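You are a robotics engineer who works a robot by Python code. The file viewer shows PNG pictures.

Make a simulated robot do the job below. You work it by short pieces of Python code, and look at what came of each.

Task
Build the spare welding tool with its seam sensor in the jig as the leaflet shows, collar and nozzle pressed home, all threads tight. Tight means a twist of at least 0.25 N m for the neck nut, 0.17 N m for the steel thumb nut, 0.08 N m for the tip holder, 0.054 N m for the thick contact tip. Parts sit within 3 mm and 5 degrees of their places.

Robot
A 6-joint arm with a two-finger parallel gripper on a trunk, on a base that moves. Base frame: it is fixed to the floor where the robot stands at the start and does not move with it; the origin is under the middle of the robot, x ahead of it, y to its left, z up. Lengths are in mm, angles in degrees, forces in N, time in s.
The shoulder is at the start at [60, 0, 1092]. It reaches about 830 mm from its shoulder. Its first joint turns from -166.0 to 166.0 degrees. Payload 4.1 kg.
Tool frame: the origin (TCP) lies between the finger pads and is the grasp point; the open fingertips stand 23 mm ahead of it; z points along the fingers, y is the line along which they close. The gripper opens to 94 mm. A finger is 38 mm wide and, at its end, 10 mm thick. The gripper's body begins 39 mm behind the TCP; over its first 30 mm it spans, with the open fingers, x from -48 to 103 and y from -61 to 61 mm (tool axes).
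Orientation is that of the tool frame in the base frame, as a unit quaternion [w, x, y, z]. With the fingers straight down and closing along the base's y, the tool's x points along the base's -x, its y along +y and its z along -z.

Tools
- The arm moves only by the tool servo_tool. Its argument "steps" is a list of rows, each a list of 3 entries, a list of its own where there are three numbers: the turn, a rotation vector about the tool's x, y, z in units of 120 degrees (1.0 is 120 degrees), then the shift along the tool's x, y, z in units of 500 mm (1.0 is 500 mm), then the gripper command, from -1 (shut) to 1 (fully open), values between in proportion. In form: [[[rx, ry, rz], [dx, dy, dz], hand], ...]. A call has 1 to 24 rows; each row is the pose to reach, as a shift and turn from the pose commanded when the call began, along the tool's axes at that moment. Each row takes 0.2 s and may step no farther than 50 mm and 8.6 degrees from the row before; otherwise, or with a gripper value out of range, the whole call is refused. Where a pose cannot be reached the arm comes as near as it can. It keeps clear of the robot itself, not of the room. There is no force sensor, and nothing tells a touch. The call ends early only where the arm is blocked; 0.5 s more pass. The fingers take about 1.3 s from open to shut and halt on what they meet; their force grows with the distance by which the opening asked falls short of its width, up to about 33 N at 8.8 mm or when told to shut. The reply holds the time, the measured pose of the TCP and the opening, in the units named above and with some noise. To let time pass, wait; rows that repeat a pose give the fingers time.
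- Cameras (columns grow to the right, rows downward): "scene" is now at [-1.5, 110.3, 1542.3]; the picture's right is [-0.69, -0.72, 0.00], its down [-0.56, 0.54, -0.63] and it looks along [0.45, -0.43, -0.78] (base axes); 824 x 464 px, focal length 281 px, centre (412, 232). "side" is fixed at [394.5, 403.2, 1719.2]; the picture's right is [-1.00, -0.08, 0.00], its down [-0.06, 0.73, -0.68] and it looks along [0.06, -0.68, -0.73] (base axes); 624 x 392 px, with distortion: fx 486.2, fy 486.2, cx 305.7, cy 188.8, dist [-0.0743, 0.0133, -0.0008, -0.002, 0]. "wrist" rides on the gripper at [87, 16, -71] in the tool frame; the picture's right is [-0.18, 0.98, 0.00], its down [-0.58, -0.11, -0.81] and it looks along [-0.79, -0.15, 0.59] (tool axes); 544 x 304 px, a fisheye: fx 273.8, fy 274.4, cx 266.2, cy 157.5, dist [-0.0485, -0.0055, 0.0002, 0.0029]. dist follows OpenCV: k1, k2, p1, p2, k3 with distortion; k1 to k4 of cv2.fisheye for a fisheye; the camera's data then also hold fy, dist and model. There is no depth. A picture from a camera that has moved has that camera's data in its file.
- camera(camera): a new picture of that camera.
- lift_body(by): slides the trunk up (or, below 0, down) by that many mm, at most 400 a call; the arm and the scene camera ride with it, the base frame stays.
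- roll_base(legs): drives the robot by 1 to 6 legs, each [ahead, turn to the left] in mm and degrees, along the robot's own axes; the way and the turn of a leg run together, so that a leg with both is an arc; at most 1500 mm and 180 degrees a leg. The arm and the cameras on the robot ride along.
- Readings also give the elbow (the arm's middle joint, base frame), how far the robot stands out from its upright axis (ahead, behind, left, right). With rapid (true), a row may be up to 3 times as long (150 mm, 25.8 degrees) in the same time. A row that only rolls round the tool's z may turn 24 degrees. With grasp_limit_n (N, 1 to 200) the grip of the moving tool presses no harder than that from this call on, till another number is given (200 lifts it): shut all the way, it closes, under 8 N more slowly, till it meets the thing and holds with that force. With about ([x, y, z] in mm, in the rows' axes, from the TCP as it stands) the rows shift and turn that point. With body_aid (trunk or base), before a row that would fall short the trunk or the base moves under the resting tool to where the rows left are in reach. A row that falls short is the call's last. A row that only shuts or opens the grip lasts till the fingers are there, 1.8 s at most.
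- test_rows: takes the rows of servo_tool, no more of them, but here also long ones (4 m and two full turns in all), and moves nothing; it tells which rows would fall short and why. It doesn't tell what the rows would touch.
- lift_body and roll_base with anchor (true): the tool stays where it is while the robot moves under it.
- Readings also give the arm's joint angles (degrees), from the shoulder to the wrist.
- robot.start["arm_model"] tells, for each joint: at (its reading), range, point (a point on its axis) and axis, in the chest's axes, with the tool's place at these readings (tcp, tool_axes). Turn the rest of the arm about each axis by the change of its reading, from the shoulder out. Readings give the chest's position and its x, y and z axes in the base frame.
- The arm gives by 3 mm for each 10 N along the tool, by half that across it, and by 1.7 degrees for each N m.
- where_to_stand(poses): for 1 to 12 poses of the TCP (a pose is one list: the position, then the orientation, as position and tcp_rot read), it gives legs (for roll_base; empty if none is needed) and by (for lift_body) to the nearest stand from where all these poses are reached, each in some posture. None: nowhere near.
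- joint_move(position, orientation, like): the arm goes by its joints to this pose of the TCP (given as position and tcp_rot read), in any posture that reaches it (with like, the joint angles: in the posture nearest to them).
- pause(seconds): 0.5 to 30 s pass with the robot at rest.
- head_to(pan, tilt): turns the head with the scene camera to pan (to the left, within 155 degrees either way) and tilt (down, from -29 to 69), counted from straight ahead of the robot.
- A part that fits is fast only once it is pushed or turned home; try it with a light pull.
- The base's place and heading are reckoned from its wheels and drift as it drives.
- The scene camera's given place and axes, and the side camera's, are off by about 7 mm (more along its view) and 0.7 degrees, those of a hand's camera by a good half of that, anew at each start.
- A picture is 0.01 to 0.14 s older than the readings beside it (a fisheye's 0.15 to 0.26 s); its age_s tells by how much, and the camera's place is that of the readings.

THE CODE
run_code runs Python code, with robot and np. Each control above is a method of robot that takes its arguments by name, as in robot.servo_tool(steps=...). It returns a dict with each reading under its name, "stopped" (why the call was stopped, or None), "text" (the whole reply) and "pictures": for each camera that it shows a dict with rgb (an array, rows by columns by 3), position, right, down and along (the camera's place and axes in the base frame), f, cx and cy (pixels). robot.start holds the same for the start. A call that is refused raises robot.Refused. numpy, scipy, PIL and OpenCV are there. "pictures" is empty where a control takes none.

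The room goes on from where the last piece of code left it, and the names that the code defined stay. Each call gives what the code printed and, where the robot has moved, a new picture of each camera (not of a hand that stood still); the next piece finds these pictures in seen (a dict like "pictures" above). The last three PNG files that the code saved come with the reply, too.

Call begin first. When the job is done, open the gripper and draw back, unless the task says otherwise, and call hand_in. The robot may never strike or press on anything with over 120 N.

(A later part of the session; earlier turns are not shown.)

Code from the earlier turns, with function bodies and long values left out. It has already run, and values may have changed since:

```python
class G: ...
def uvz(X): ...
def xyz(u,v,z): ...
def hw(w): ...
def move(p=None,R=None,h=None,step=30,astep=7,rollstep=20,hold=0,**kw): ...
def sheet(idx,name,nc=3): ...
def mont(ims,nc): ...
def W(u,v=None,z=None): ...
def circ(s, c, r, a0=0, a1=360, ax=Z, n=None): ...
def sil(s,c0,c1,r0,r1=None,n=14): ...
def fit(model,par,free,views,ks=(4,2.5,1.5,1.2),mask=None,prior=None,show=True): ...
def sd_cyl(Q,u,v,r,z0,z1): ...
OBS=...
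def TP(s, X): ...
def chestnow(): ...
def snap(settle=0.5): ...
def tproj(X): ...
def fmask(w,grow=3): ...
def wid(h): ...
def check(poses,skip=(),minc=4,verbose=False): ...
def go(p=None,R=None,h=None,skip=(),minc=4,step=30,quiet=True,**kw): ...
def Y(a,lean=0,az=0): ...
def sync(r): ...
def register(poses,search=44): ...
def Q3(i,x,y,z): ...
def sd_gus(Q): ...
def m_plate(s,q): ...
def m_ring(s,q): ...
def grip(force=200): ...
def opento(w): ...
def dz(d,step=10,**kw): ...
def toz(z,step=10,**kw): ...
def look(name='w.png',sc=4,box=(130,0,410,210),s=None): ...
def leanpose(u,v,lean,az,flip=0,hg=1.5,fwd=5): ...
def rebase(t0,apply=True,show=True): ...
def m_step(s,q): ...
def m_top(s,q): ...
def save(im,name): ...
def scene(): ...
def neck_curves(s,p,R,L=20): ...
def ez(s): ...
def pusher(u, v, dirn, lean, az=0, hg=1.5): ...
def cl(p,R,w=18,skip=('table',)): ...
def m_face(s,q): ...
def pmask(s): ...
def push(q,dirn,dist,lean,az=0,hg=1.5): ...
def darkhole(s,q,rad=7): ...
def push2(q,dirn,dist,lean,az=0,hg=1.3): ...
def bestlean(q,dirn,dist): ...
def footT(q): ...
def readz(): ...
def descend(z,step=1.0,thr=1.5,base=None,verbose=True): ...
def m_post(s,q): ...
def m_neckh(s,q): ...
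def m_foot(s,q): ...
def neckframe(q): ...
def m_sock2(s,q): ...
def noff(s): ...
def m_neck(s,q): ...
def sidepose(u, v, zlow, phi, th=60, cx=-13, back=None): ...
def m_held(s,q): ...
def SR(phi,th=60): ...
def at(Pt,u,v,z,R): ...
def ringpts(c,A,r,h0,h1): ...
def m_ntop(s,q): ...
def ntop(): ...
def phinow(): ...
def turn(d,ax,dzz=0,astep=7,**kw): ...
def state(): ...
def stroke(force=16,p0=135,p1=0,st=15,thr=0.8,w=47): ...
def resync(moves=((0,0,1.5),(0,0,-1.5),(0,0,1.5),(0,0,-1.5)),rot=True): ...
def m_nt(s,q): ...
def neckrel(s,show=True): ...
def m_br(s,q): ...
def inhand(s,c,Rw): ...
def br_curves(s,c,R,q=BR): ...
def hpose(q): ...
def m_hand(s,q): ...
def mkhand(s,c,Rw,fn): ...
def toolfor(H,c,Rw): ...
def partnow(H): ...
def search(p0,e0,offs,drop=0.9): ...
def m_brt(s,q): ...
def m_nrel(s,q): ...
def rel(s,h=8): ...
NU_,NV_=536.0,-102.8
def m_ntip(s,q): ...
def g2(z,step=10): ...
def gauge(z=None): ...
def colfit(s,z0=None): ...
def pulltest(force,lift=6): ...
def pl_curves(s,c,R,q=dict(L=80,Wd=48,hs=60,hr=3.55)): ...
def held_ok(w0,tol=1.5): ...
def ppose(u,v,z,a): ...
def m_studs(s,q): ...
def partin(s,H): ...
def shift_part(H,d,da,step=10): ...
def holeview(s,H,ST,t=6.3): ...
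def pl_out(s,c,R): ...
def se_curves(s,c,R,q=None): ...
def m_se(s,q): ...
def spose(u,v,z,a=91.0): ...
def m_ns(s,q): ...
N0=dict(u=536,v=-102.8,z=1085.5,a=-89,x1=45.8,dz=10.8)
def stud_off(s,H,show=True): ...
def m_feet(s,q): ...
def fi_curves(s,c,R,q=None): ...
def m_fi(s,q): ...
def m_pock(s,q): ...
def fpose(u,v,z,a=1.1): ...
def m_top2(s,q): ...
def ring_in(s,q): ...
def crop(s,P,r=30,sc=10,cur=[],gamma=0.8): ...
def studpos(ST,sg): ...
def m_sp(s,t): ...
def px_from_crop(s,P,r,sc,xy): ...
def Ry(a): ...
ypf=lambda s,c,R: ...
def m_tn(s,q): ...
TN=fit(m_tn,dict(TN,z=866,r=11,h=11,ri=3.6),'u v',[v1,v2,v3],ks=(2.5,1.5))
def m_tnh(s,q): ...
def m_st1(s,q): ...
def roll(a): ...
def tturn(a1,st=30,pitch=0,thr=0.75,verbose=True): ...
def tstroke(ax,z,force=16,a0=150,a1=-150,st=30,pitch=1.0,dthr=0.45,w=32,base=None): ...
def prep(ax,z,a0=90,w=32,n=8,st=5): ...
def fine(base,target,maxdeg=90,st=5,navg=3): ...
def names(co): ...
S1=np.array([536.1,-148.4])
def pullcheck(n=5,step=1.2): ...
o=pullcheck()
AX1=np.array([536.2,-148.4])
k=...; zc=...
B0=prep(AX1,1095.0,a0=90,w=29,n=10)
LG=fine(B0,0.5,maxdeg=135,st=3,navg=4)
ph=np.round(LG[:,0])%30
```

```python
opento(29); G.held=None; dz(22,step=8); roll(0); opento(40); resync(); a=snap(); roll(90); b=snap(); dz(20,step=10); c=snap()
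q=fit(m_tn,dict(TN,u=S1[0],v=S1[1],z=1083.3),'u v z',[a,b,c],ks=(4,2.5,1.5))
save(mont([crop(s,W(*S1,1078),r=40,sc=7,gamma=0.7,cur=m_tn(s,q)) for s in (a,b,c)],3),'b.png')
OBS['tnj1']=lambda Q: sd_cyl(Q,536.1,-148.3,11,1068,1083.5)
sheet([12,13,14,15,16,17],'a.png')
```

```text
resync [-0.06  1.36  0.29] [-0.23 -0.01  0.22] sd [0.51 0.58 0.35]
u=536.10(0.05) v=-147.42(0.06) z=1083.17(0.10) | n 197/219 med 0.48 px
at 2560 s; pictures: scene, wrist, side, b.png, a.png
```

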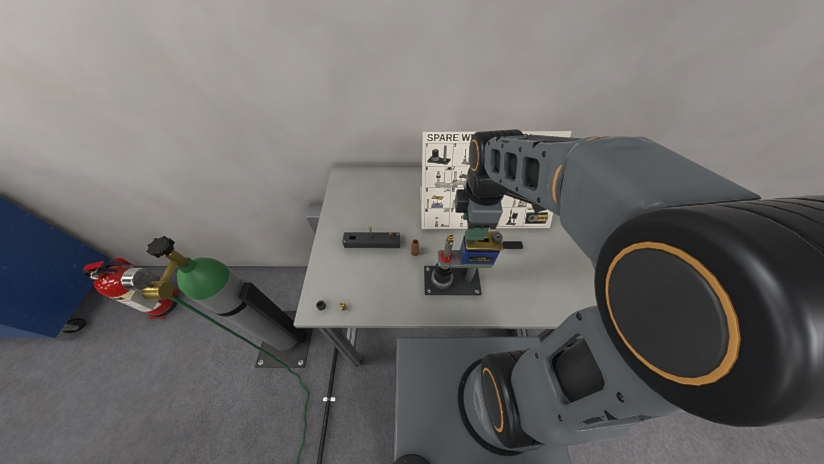

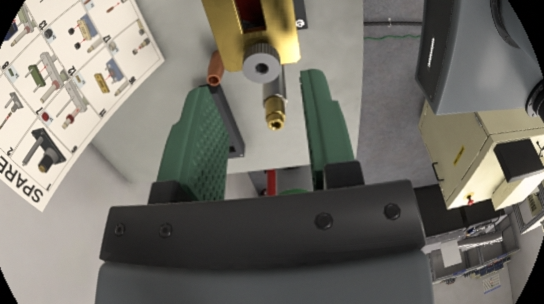

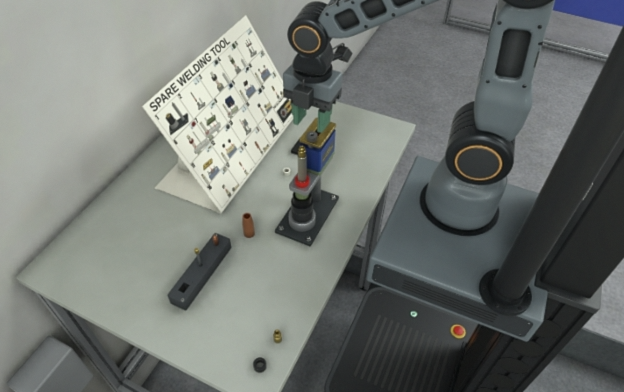

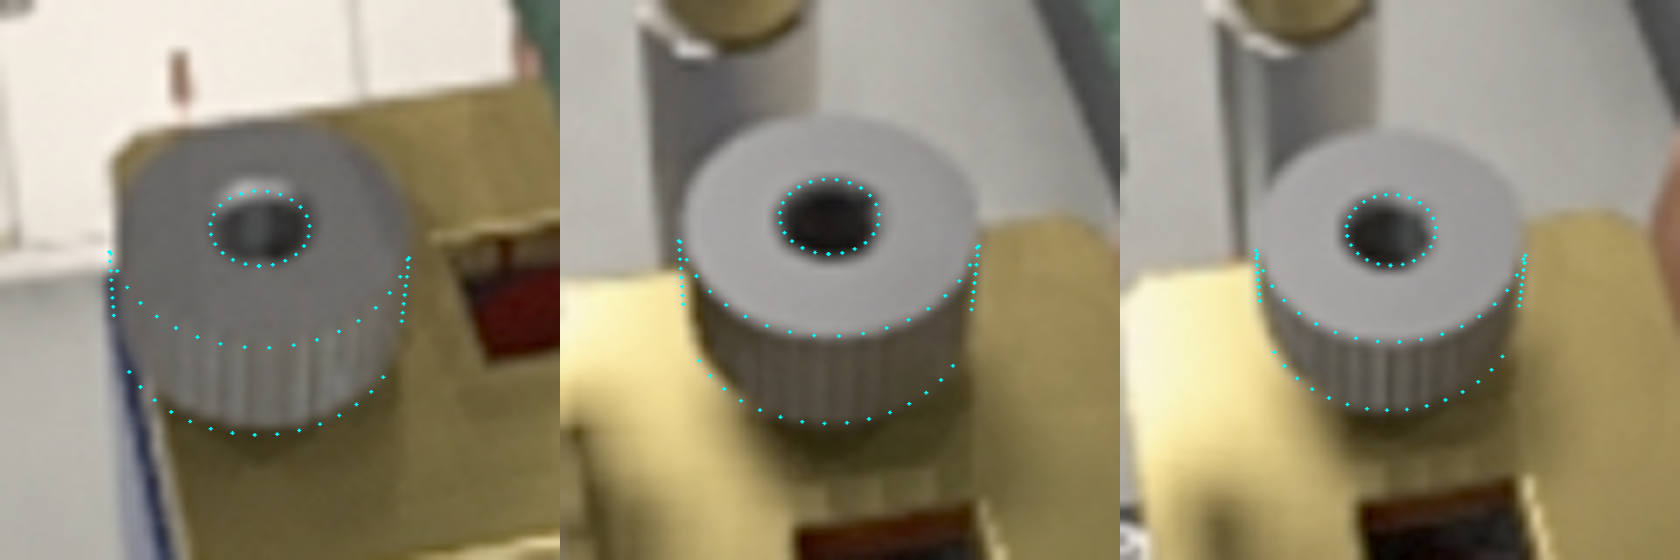

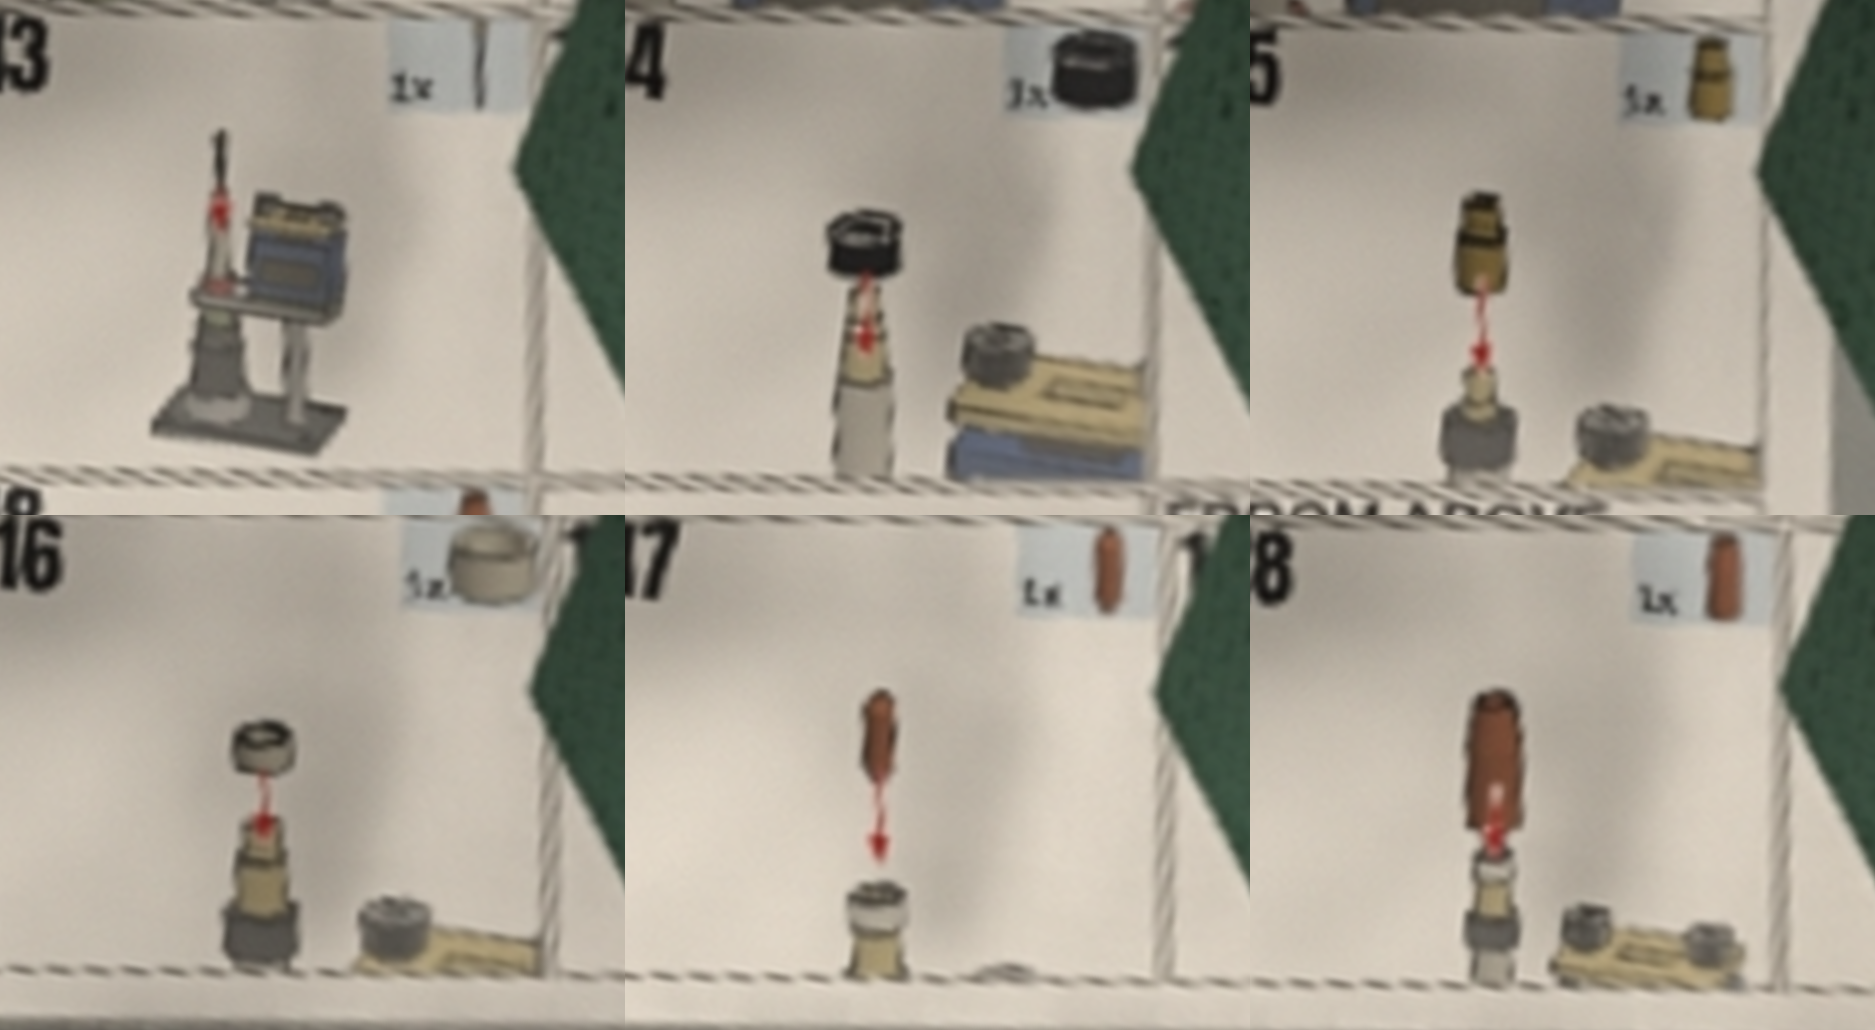

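```python
go(xyz(536,-148,1160),Y(90))
go(xyz(600,60,1160),Y(0))
LU,LV=663.8,108.5
go(xyz(LU,LV,990),Y(0),h=hw(34)); resync()
go(xyz(LU,LV,968),Y(0)); v1=snap()
go(xyz(LU,LV,968),Y(-90)); v2=snap()
go(xyz(LU,LV+40,945),Y(-90)); v3=snap()
save(mont([crop(s,W(LU,LV,908),r=65,sc=5) for s in (v1,v2,v3)],3),'a.png')
```

```text
resync [ 0.08 -0.33 -0.07] [ 0.   -0.04 -0.15] sd [0.24 0.33 0.31]
at 2575 s; pictures: scene, wrist, side, a.png
```

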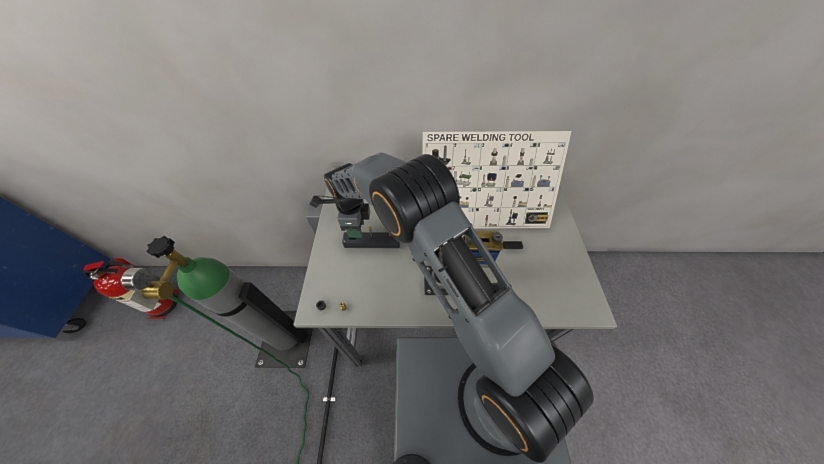

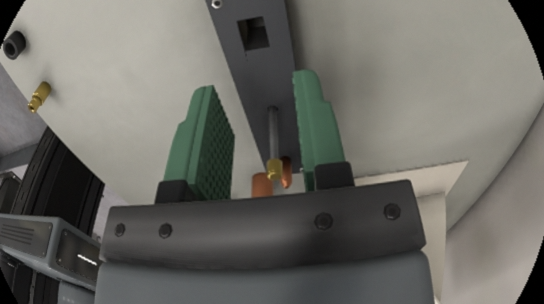

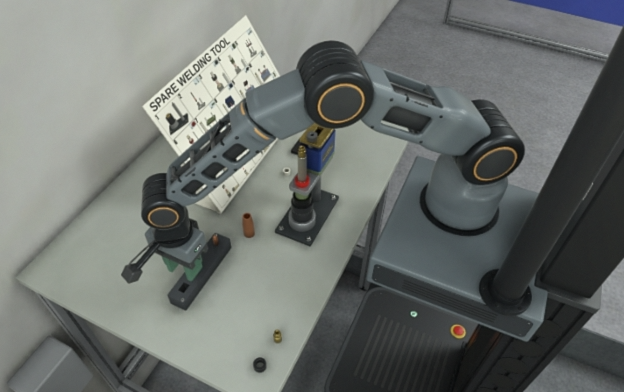

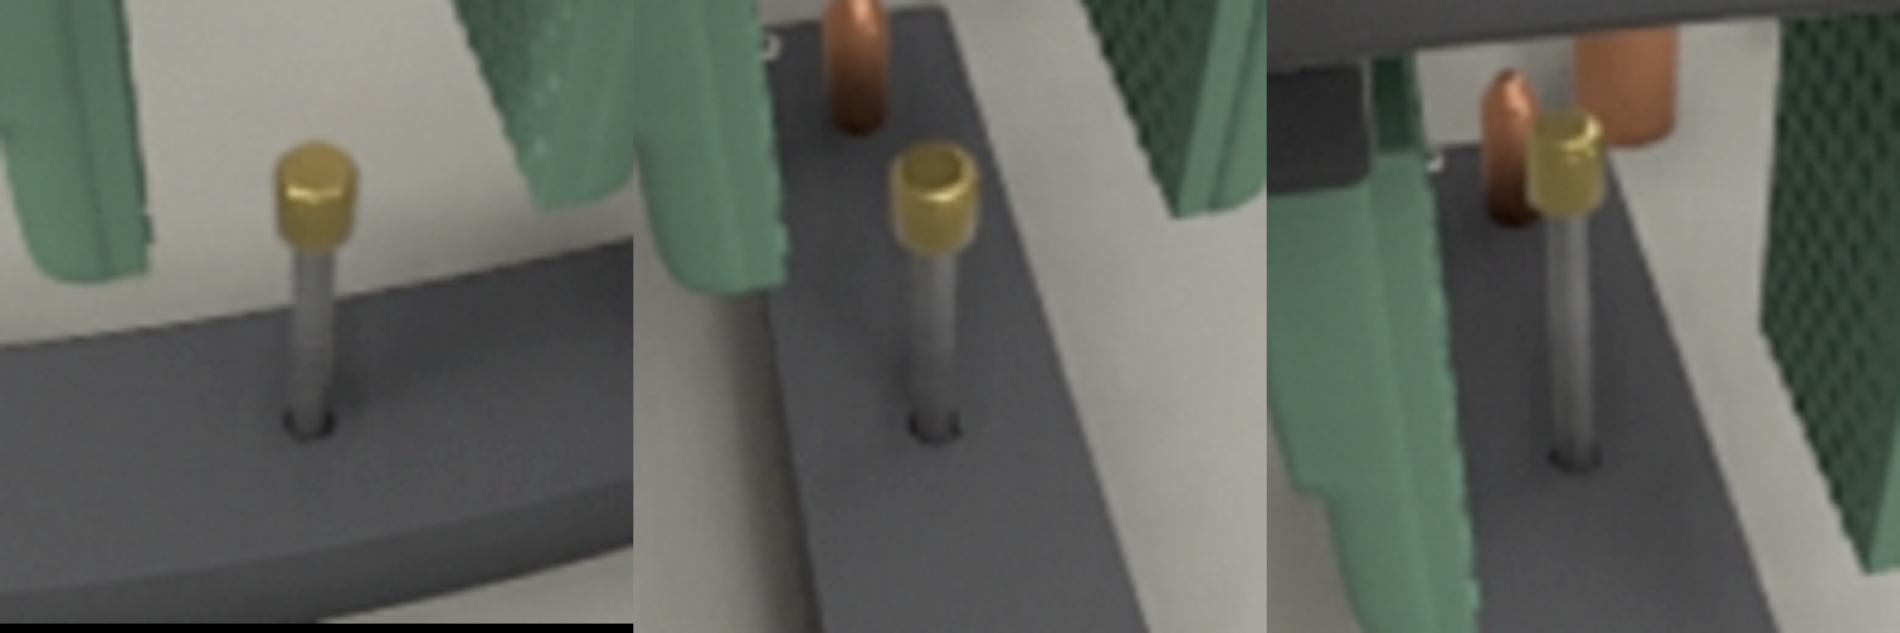

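```python
def li_curves(s,t,ax,q,Lr=None):
    Lr=q.get('Lr',52) if Lr is None else Lr
    return [circ(s,t,q['r']-0.4,110,250,ax=ax,n=12),circ(s,t-ax*q['h'],q['r']-0.2,-75,75,ax=ax,n=12)]+sil(s,t-ax*(q['h']-1.5),t-ax*1.5,q['r'],n=8)+sil(s,t-ax*Lr,t-ax*(q['h']+6),q['rr'],n=22)
def m_li(s,q):
    ax=xyz(np.radians(q['au']),np.radians(q['av']),1); ax/=np.linalg.norm(ax)
    return li_curves(s,W(q['u'],q['v'],q['z']),ax,q)
LI=dict(u=LU,v=LV,z=935,au=0,av=0,r=4,h=9,rr=2.4)
LI=fit(m_li,LI,'u v z au av',[v1,v2,v3],ks=(6,4,2.5))
LI=fit(m_li,LI,'u v z au av r h rr',[v1,v2,v3],ks=(2.5,1.5,1.2))
save(mont([crop(s,W(LU,LV,912),r=45,sc=7,cur=m_li(s,LI)) for s in (v1,v2,v3)],3),'a.png')
```

```text
u=665.33(0.07) v=107.71(0.07) z=933.47(0.09) au=0.39(0.14) av=-1.19(0.19) | n 238/252 med 0.55 px
u=665.13(0.04) v=108.24(0.07) z=932.75(0.12) au=-0.01(0.11) av=0.05(0.19) r=4.57(0.04) h=7.16(0.19) rr=2.50(0.03) | n 209/252 med 0.22 px
at 2575 s; pictures: a.png
```

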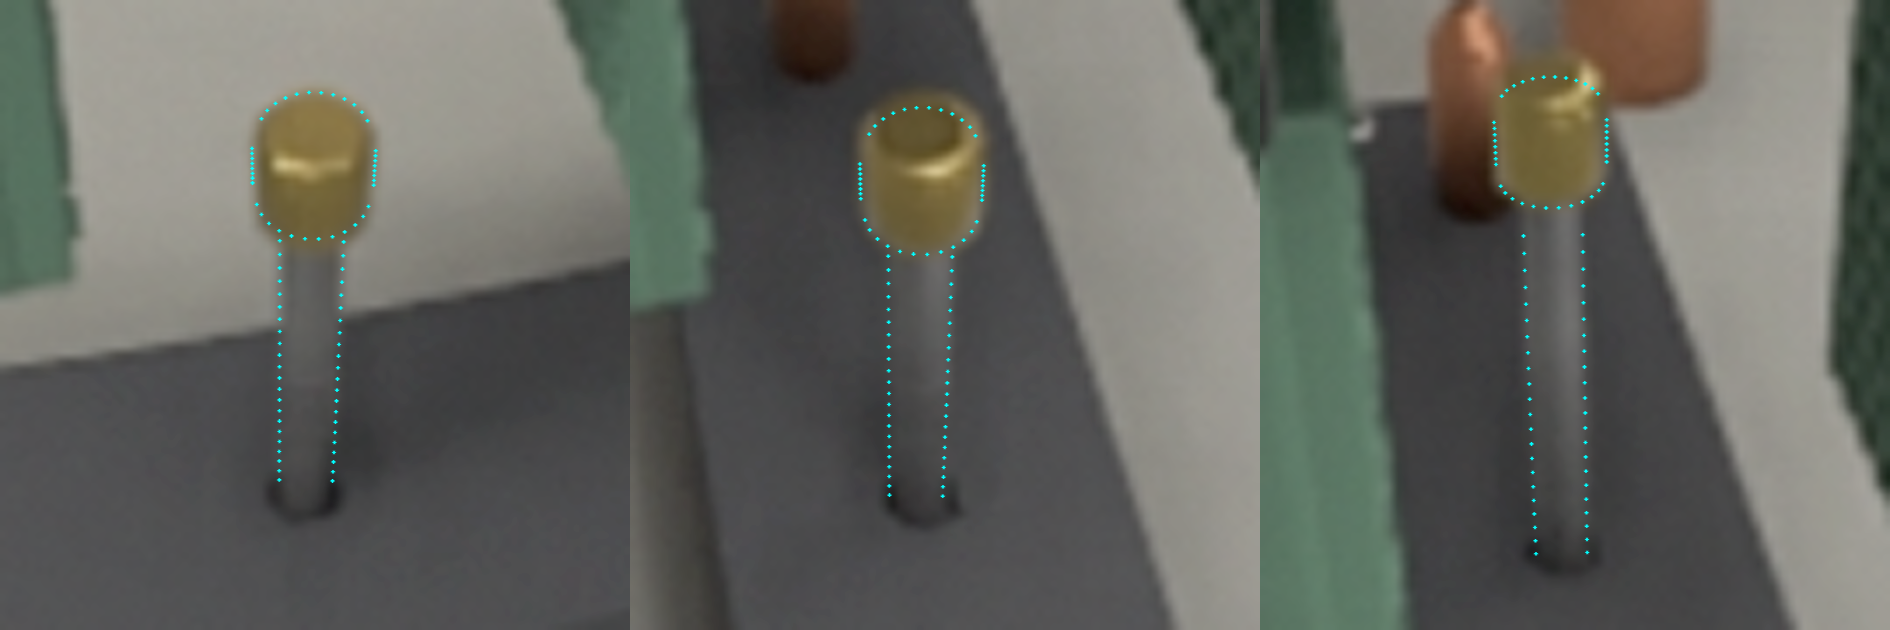

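```python
LI.update(z=933.4,h=8,r=4.5,rr=2.5,au=0,av=0); LI=fit(m_li,LI,'u v',[v1,v2,v3],ks=(1.5,1.2))
go(xyz(LI['u'],LI['v']+40,968),Y(-90))
go(xyz(LI['u'],LI['v'],968),Y(-90),h=hw(24)); resync()
go(xyz(LI['u']+0.4,LI['v'],947.5),Y(-90),skip=('liner',),step=6)
a=snap(); qa=fit(m_li,LI,'u v',[a],ks=(2.5,1.5,1.2)); tL,AL=ring_in(a,qa); print(tL,AL)
save(crop(a,W(LU,LV,915),r=50,sc=7,cur=m_li(a,qa)),'a.png')
```

```text
u=665.14(0.03) v=108.20(0.04) | n 215/252 med 0.28 px
resync [ 0.68 -1.   -1.2 ] [-0.03  0.07  0.08] sd [0.36 0.79 0.42]
u=665.18(0.03) v=108.80(0.11) | n 71/84 med 0.18 px
[ 0.41  0.32 14.85] [-0. -0. -1.]
at 2582 s; pictures: scene, wrist, side, a.png
```

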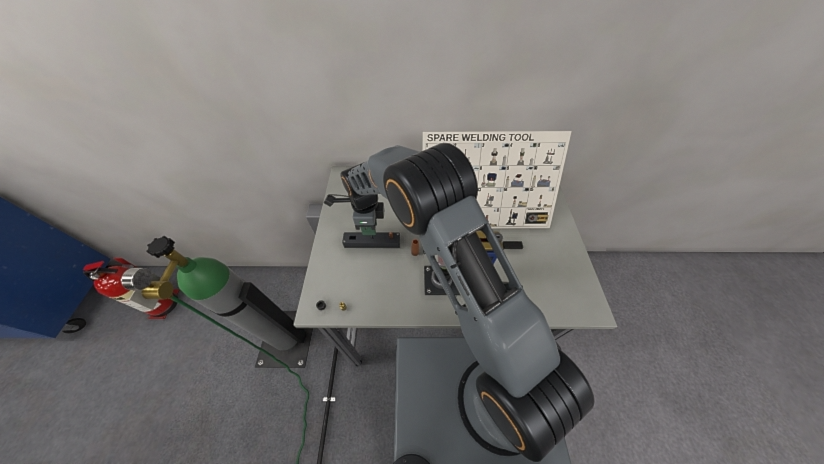

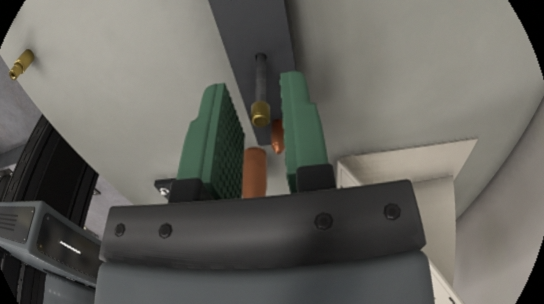

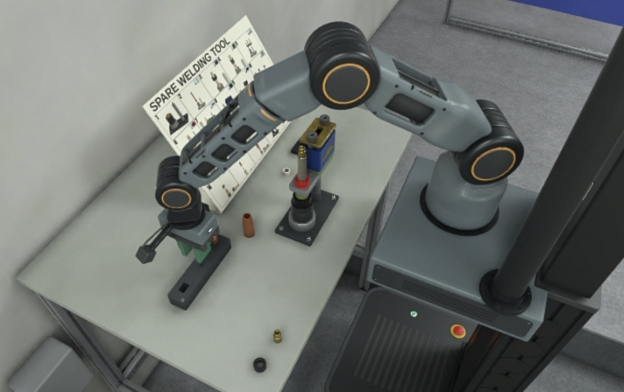

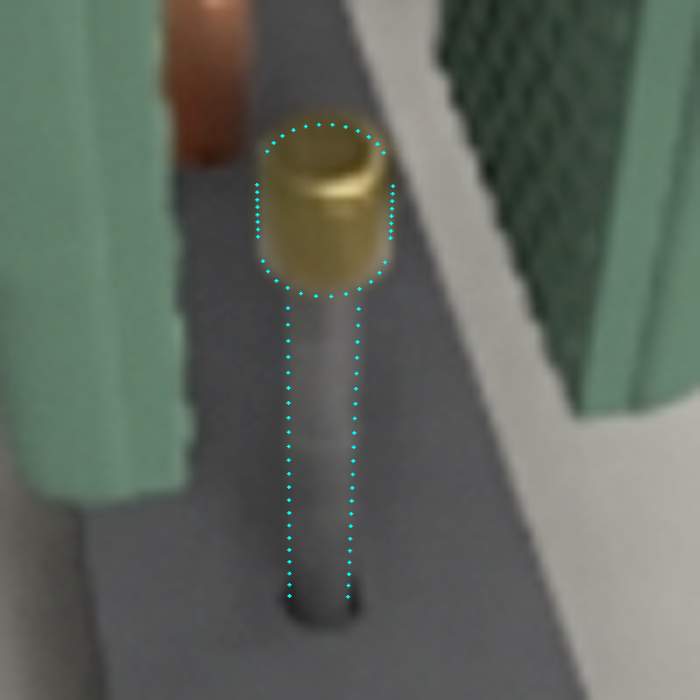

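```python
dz(-1.5); a=snap(); qa=fit(m_li,LI,'u v',[a],ks=(2.5,1.5,1.2)); tL,AL=ring_in(a,qa); print(tL,AL)
w0=grip(200); b=snap()
zg=G.p[2]; VS=[b]
for d_ in (10,10,6,6,10):
    dz(d_,step=3); VS.append(snap()); held_ok(w0); print(G.p[2]-zg,state()[0])
save(mont([crop(s,TP(s,[0,0,55]),r=55,sc=5,gamma=0.6) for s in VS],3),'a.png')
```

```text
u=665.55(0.03) v=108.79(0.09) | n 68/84 med 0.09 px
[ 0.17  0.27 13.56] [ 0. -0. -1.]
grip width 7.5 err [-1.04  1.09  1.15]
10.0 [0.55 0.88 1.09]
20.0 [1.17 0.6  1.01]
26.0 [0.66 1.08 0.87]
32.0 [-1.33  1.77  0.16]
42.0 [-0.1  -0.15  0.85]
at 2595 s; pictures: scene, wrist, side, a.png
```

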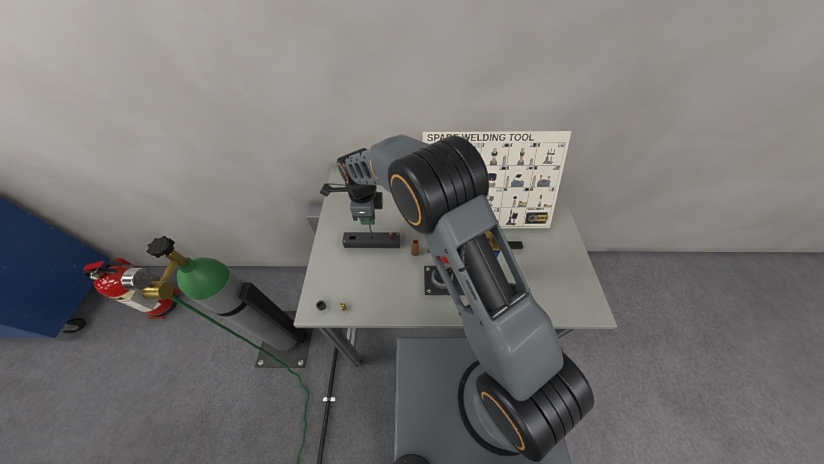

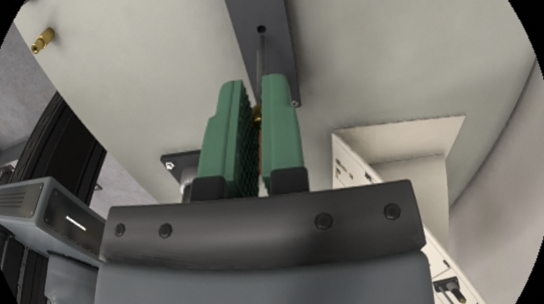

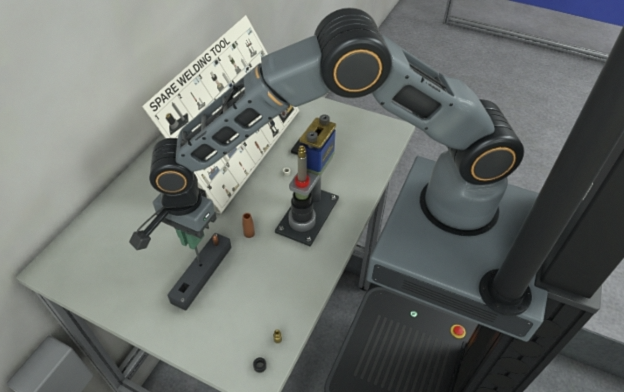

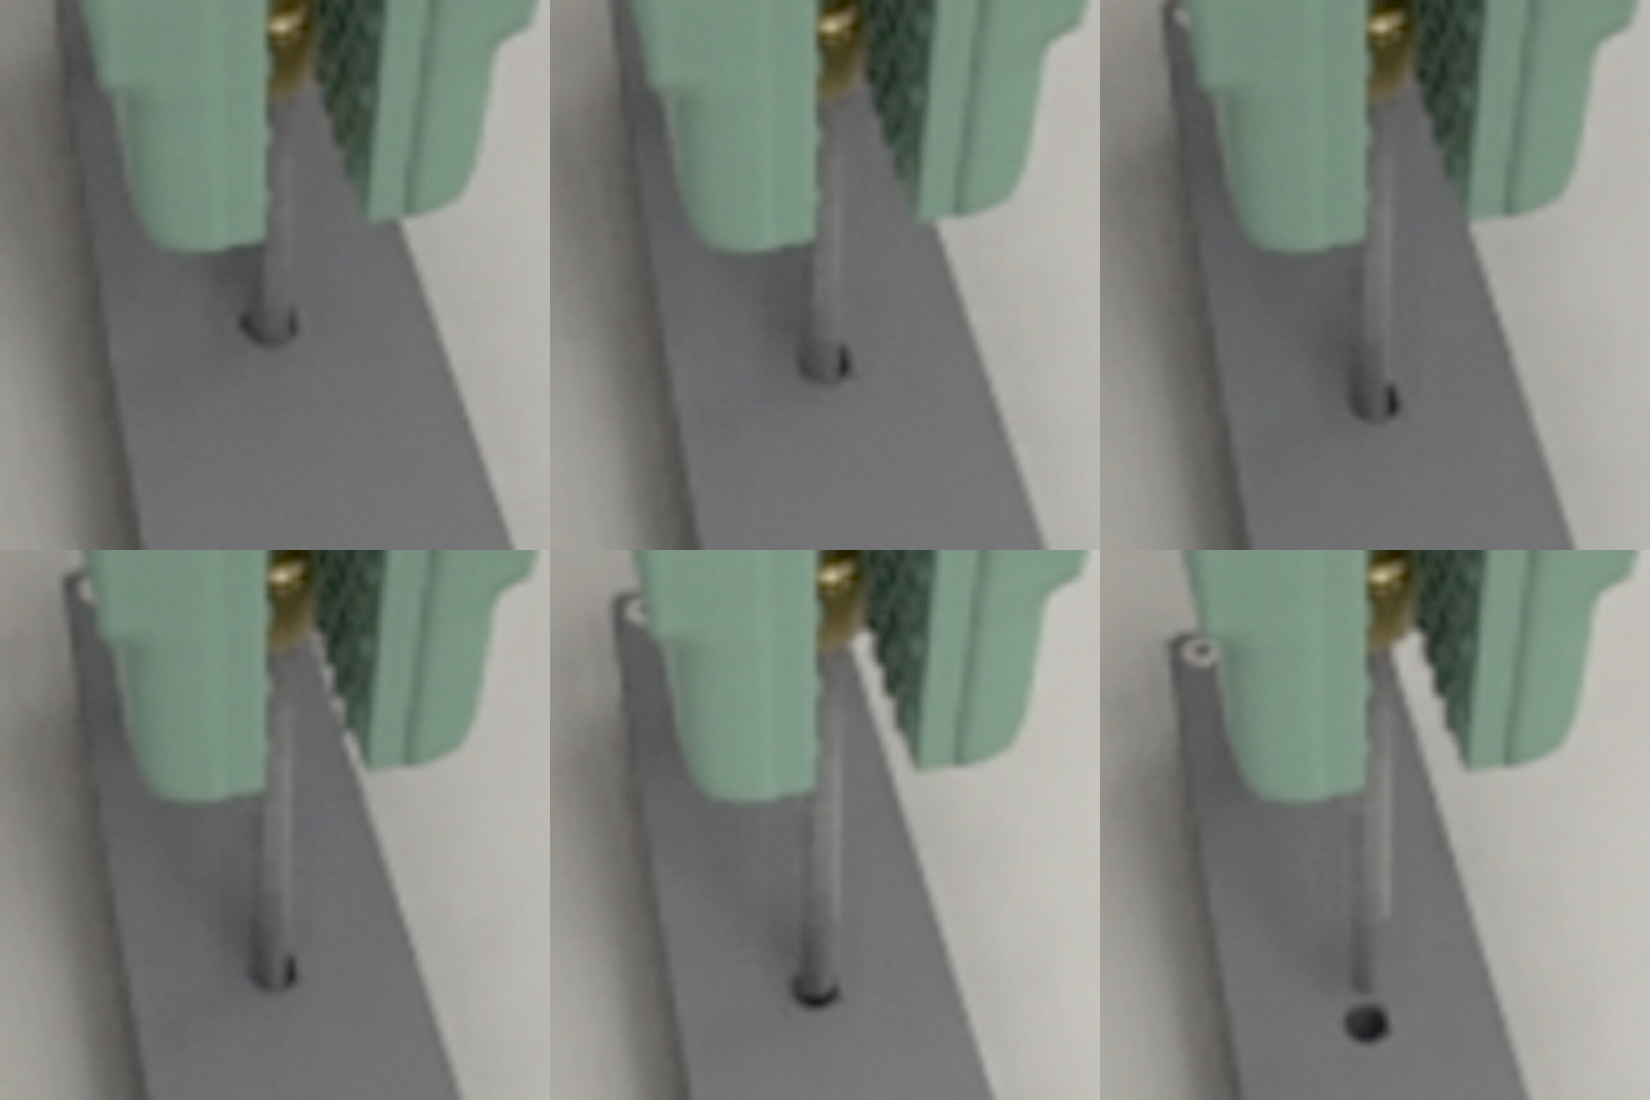

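```python
OBS.pop('liner',None)
G.held=np.array([[0,0,z] for z in np.arange(20,101,8.)])
dz(20,step=10); go(G.p+xyz(-60,0,20)); s1=snap()
def m_lih(s,q):
    t=TP(s,[q['x'],q['y'],q['z']]); e=TP(s,[q['xt'],q['yt'],q['zt']]); ax=(t-e)/np.linalg.norm(t-e)
    return [circ(s,e,2.5-q.get('ch',0.3),-70,70,ax=ax,n=12)]+sil(s,e+ax*2,e+ax*45,2.5,n=24)
HL=dict(x=tL[0],y=0.3,z=tL[2],xt=0,yt=0.3,zt=97.5)
HL=fit(m_lih,HL,'yt zt',[s1],ks=(4,2.5,1.5,1.2))
hq=fit(lambda s,q:[circ(s,W(q['u'],q['v'],879),q['r'],n=24)],dict(u=665.2,v=108.4,r=3.1),'u v r',[VS[-1]],ks=(2.5,1.5))
for s in VS: print(ring_in(s,dict(hq,z=879))[0])
save(mont([crop(s1,TP(s1,[0,0,80]),r=30,sc=10,cur=m_lih(s1,HL)),crop(VS[-1],TP(VS[-1],[0,0,80]),r=30,sc=10,cur=m_lih(VS[-1],HL)),crop(VS[-2],TP(VS[-2],[0,0,80]),r=30,sc=10,cur=m_lih(VS[-2],HL))],3),'a.png')
```

```text
yt=0.44(0.07) zt=93.72(0.20) | n 57/60 med 0.22 px
u=665.24(0.07) v=107.19(0.08) r=3.23(0.05) | n 24/24 med 0.06 px
[-1.51  0.13 67.89]
[-1.47 -0.43 77.76]
[-1.47 -0.93 87.74]
[-1.54 -0.44 93.59]
[-2.17  0.89 99.11]
[ -0.96  -0.19 109.57]
at 2597 s; pictures: scene, wrist, side, a.png
```

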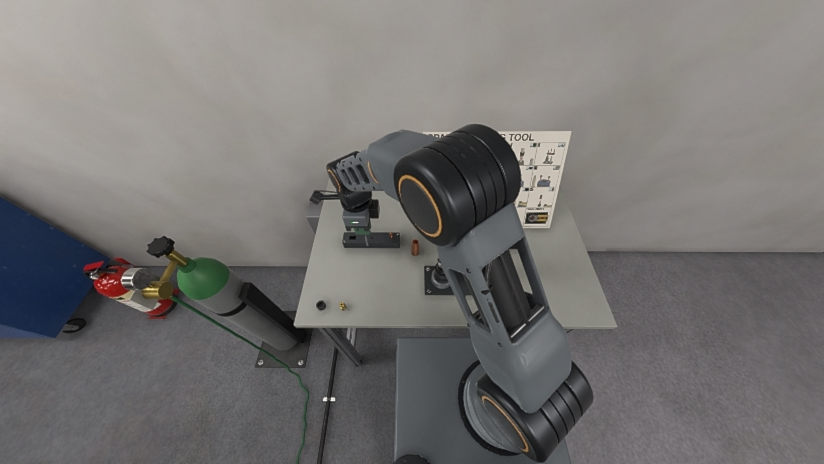

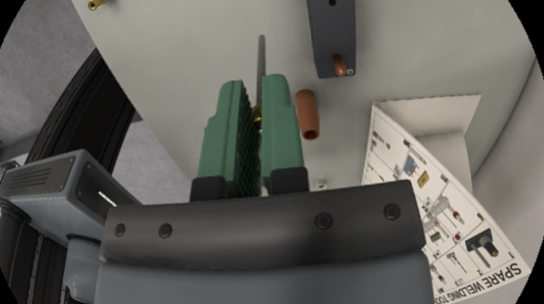

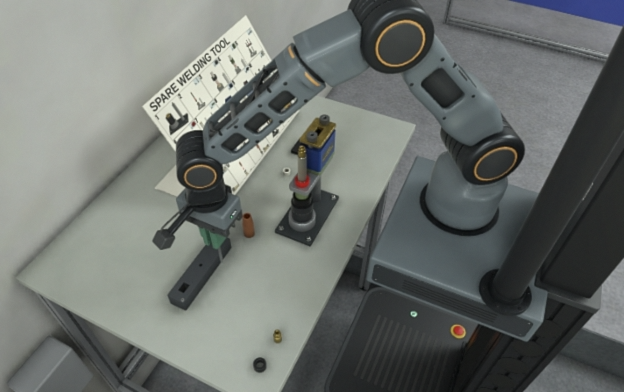

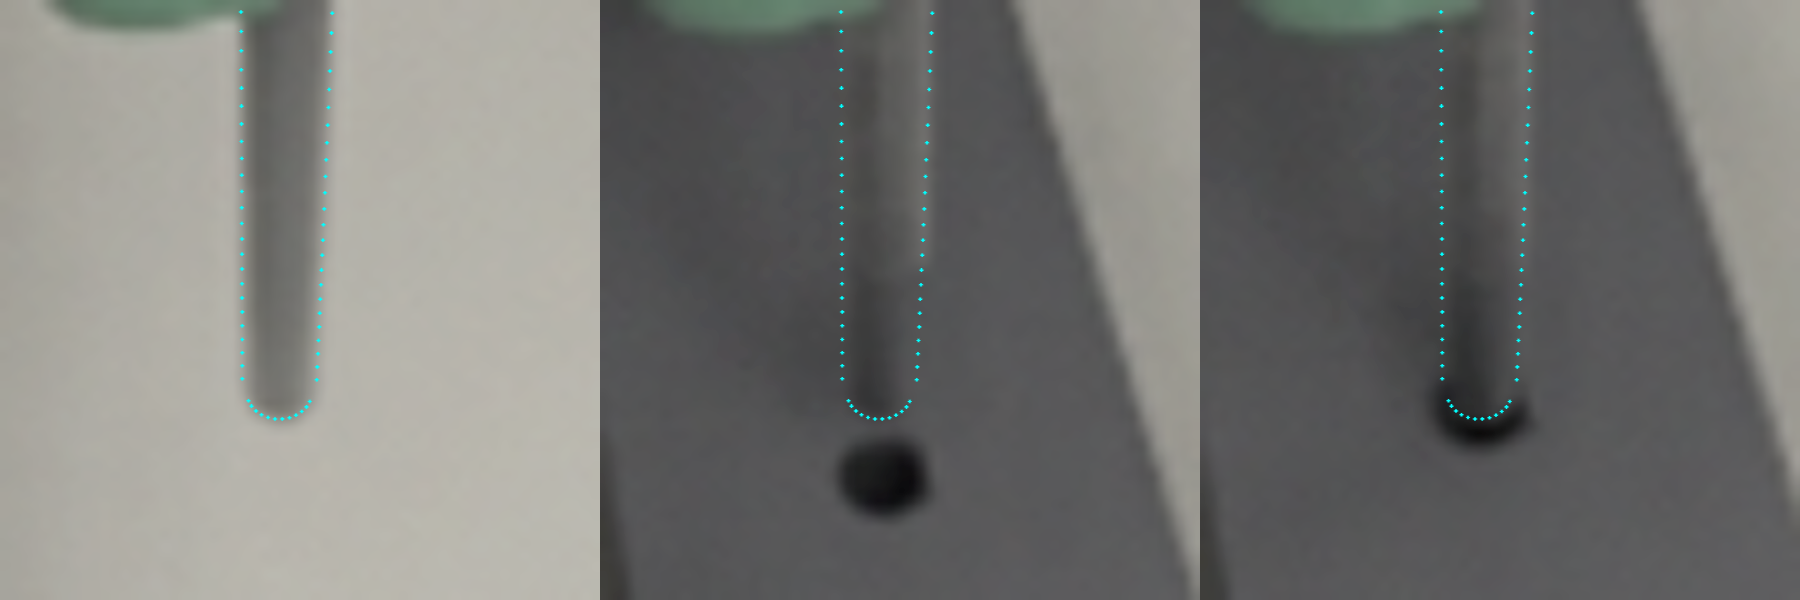

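```python
HL=fit(m_lih,dict(HL,xt=-0.5),'yt zt',[s1],ks=(1.5,1.2))
tT=np.array([HL['xt'],HL['yt'],HL['zt']])
go(xyz(605,108,1215),Y(-90),step=25); held_ok(w0)
go(at(tT,NU_,NV_,1120,Y(-90)),Y(-90),step=20); held_ok(w0)
go(at(tT,NU_,NV_,1102,Y(-90)),Y(-90),step=10,minc=3); resync(); v1=snap()
print(N0)
save(crop(v1,W(NU_,NV_,1088),r=30,sc=12,cur=m_lih(v1,HL)+m_ns(v1,N0)),'a.png')
```

```text
yt=0.33(0.07) zt=94.67(0.20) | n 58/60 med 0.20 px
resync [-0.13  0.1   1.11] [-0.08  0.09  0.07] sd [0.39 0.35 0.46]
{'u': 536, 'v': -102.8, 'z': 1085.5, 'a': -89, 'x1': 45.8, 'dz': 10.8}
at 2607 s; pictures: scene, wrist, side, a.png
```

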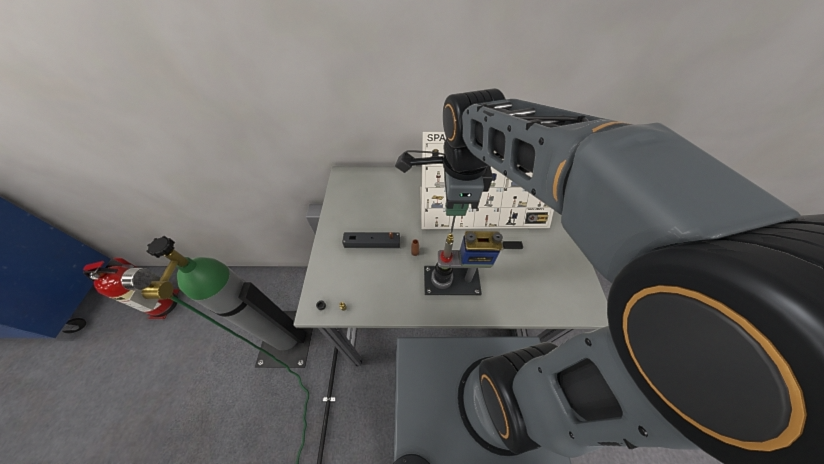

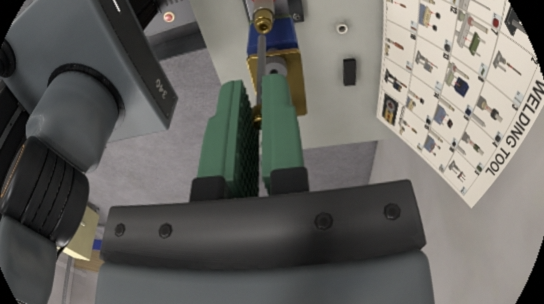

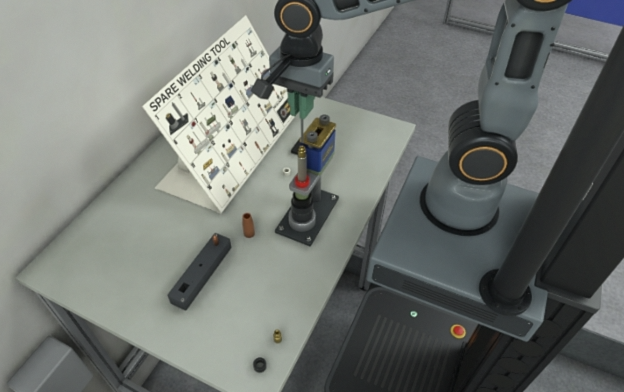

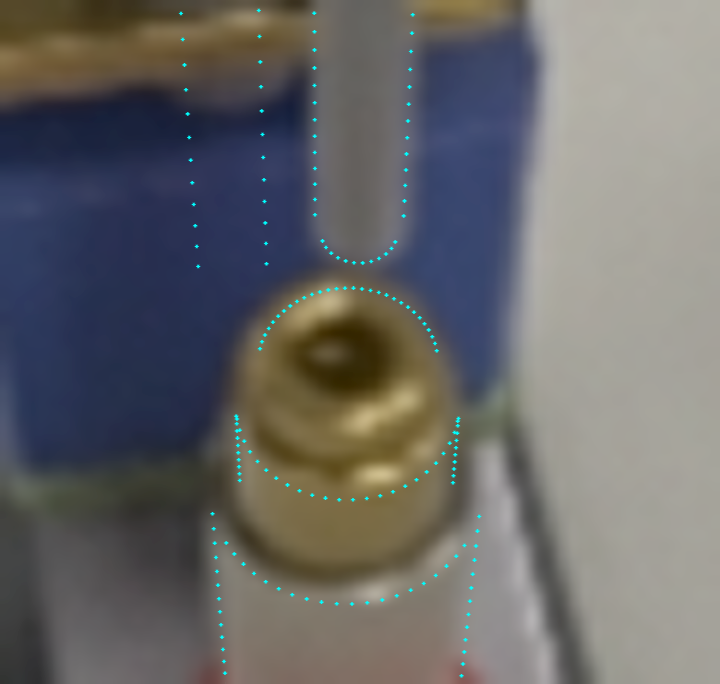

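```python
m_nk=lambda s,q: m_ntip(s,dict(u=q['u'],v=q['v'],z=q['z'],r=5.5,r2=7,h2=6.2,h3=19.8,r4=9))+sil(s,W(q['u'],q['v'],q['z']-50),W(q['u'],q['v'],q['z']-23),8.95,n=12)
n1=fit(m_nk,dict(u=535.6,v=-104,z=1085.5),'u v',[v1],ks=(2.5,1.5,1.2))
roll(0); v2=snap(); n2=fit(m_nk,dict(u=537,v=-102.8,z=1085.5),'u v',[v2],ks=(2.5,1.5,1.2))
roll(90); v3=snap(); n3=fit(m_nk,dict(u=536,v=-101.8,z=1085.5),'u v',[v3],ks=(2.5,1.5,1.2))
for s,n_ in ((v1,n1),(v2,n2),(v3,n3)): print(ring_in(s,n_)[0], uvz(s['ep']-s['cp']))
save(mont([crop(s,W(NU_,NV_,1088),r=25,sc=12,cur=m_lih(s,HL)+m_nk(s,n_)) for s,n_ in ((v1,n1),(v2,n2),(v3,n3))],3),'a.png')
```

```text
u=536.24(0.05) v=-104.34(0.08) | n 104/118 med 0.26 px
u=536.89(0.07) v=-103.77(0.06) | n 105/118 med 0.23 px
u=535.79(0.06) v=-102.79(0.09) | n 100/118 med 0.26 px
[ -1.83   1.16 112.13] [-0.26 -0.15 -0.16]
[ -1.28  -1.28 112.41] [ 0.07 -0.27  0.12]
[  0.51  -0.37 112.29] [ 0.24 -0.49  0.01]
at 2611 s; pictures: scene, wrist, side, a.png
```

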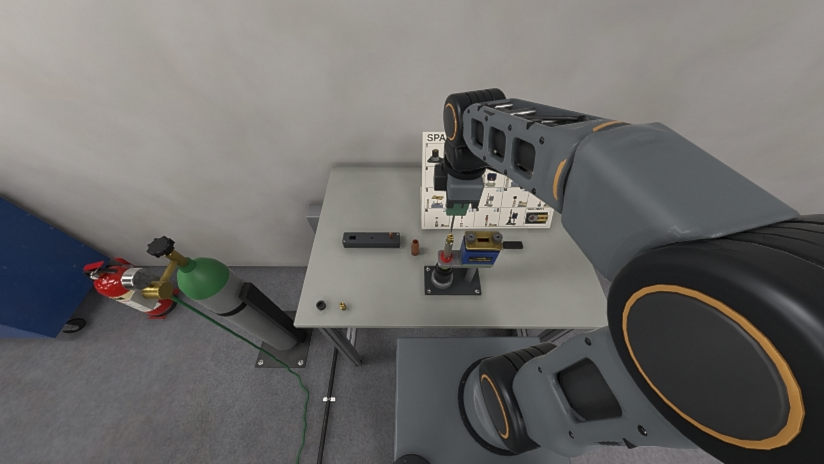

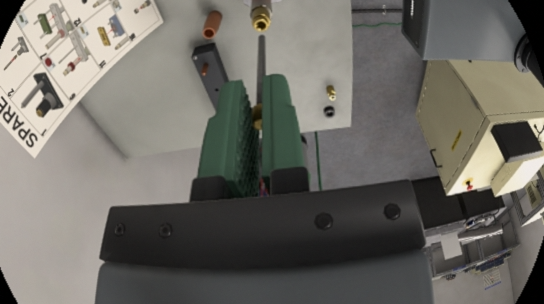

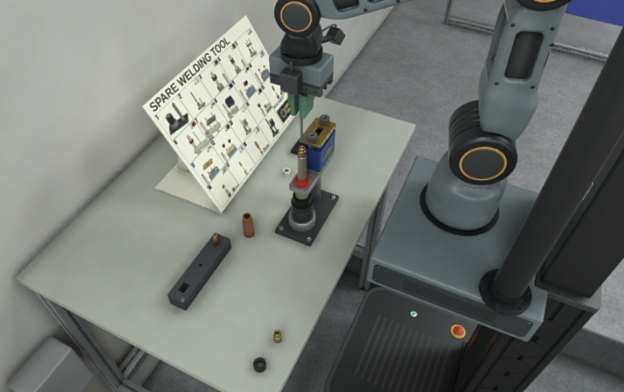

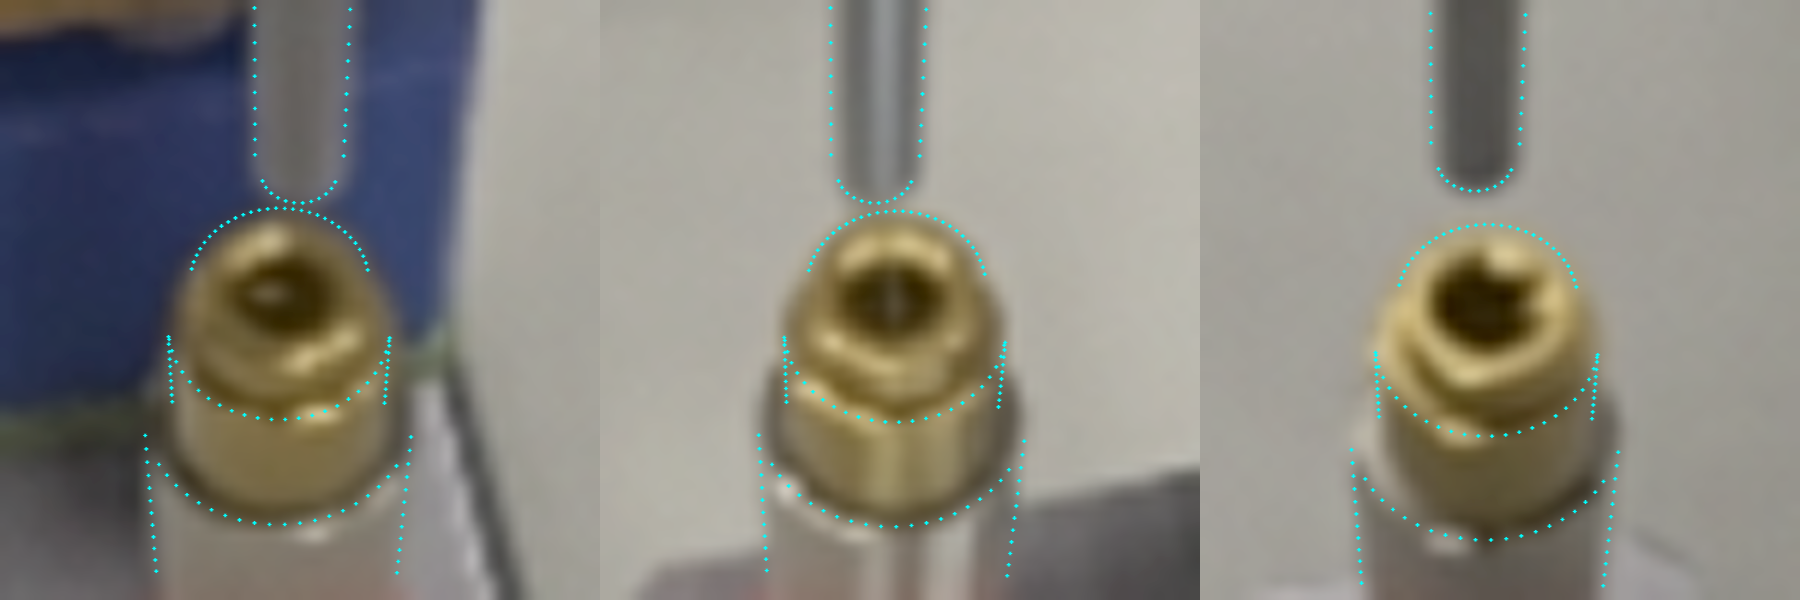

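```python
move(G.p+xyz(0.7,-1.6,-12.5),quiet=True,step=5); v4=snap(); n4=fit(m_nk,n3,'u v',[v4],ks=(2.5,1.5,1.2)); print(ring_in(v4,n4)[0])
save(crop(v4,W(NU_,NV_,1088),r=25,sc=12,cur=m_lih(v4,HL)+m_nk(v4,n4)),'a.png')
```

```text
u=535.88(0.05) v=-102.57(0.07) | n 102/118 med 0.25 px
[-1.42 -0.28 99.83]
at 2613 s; pictures: scene, wrist, side, a.png
```

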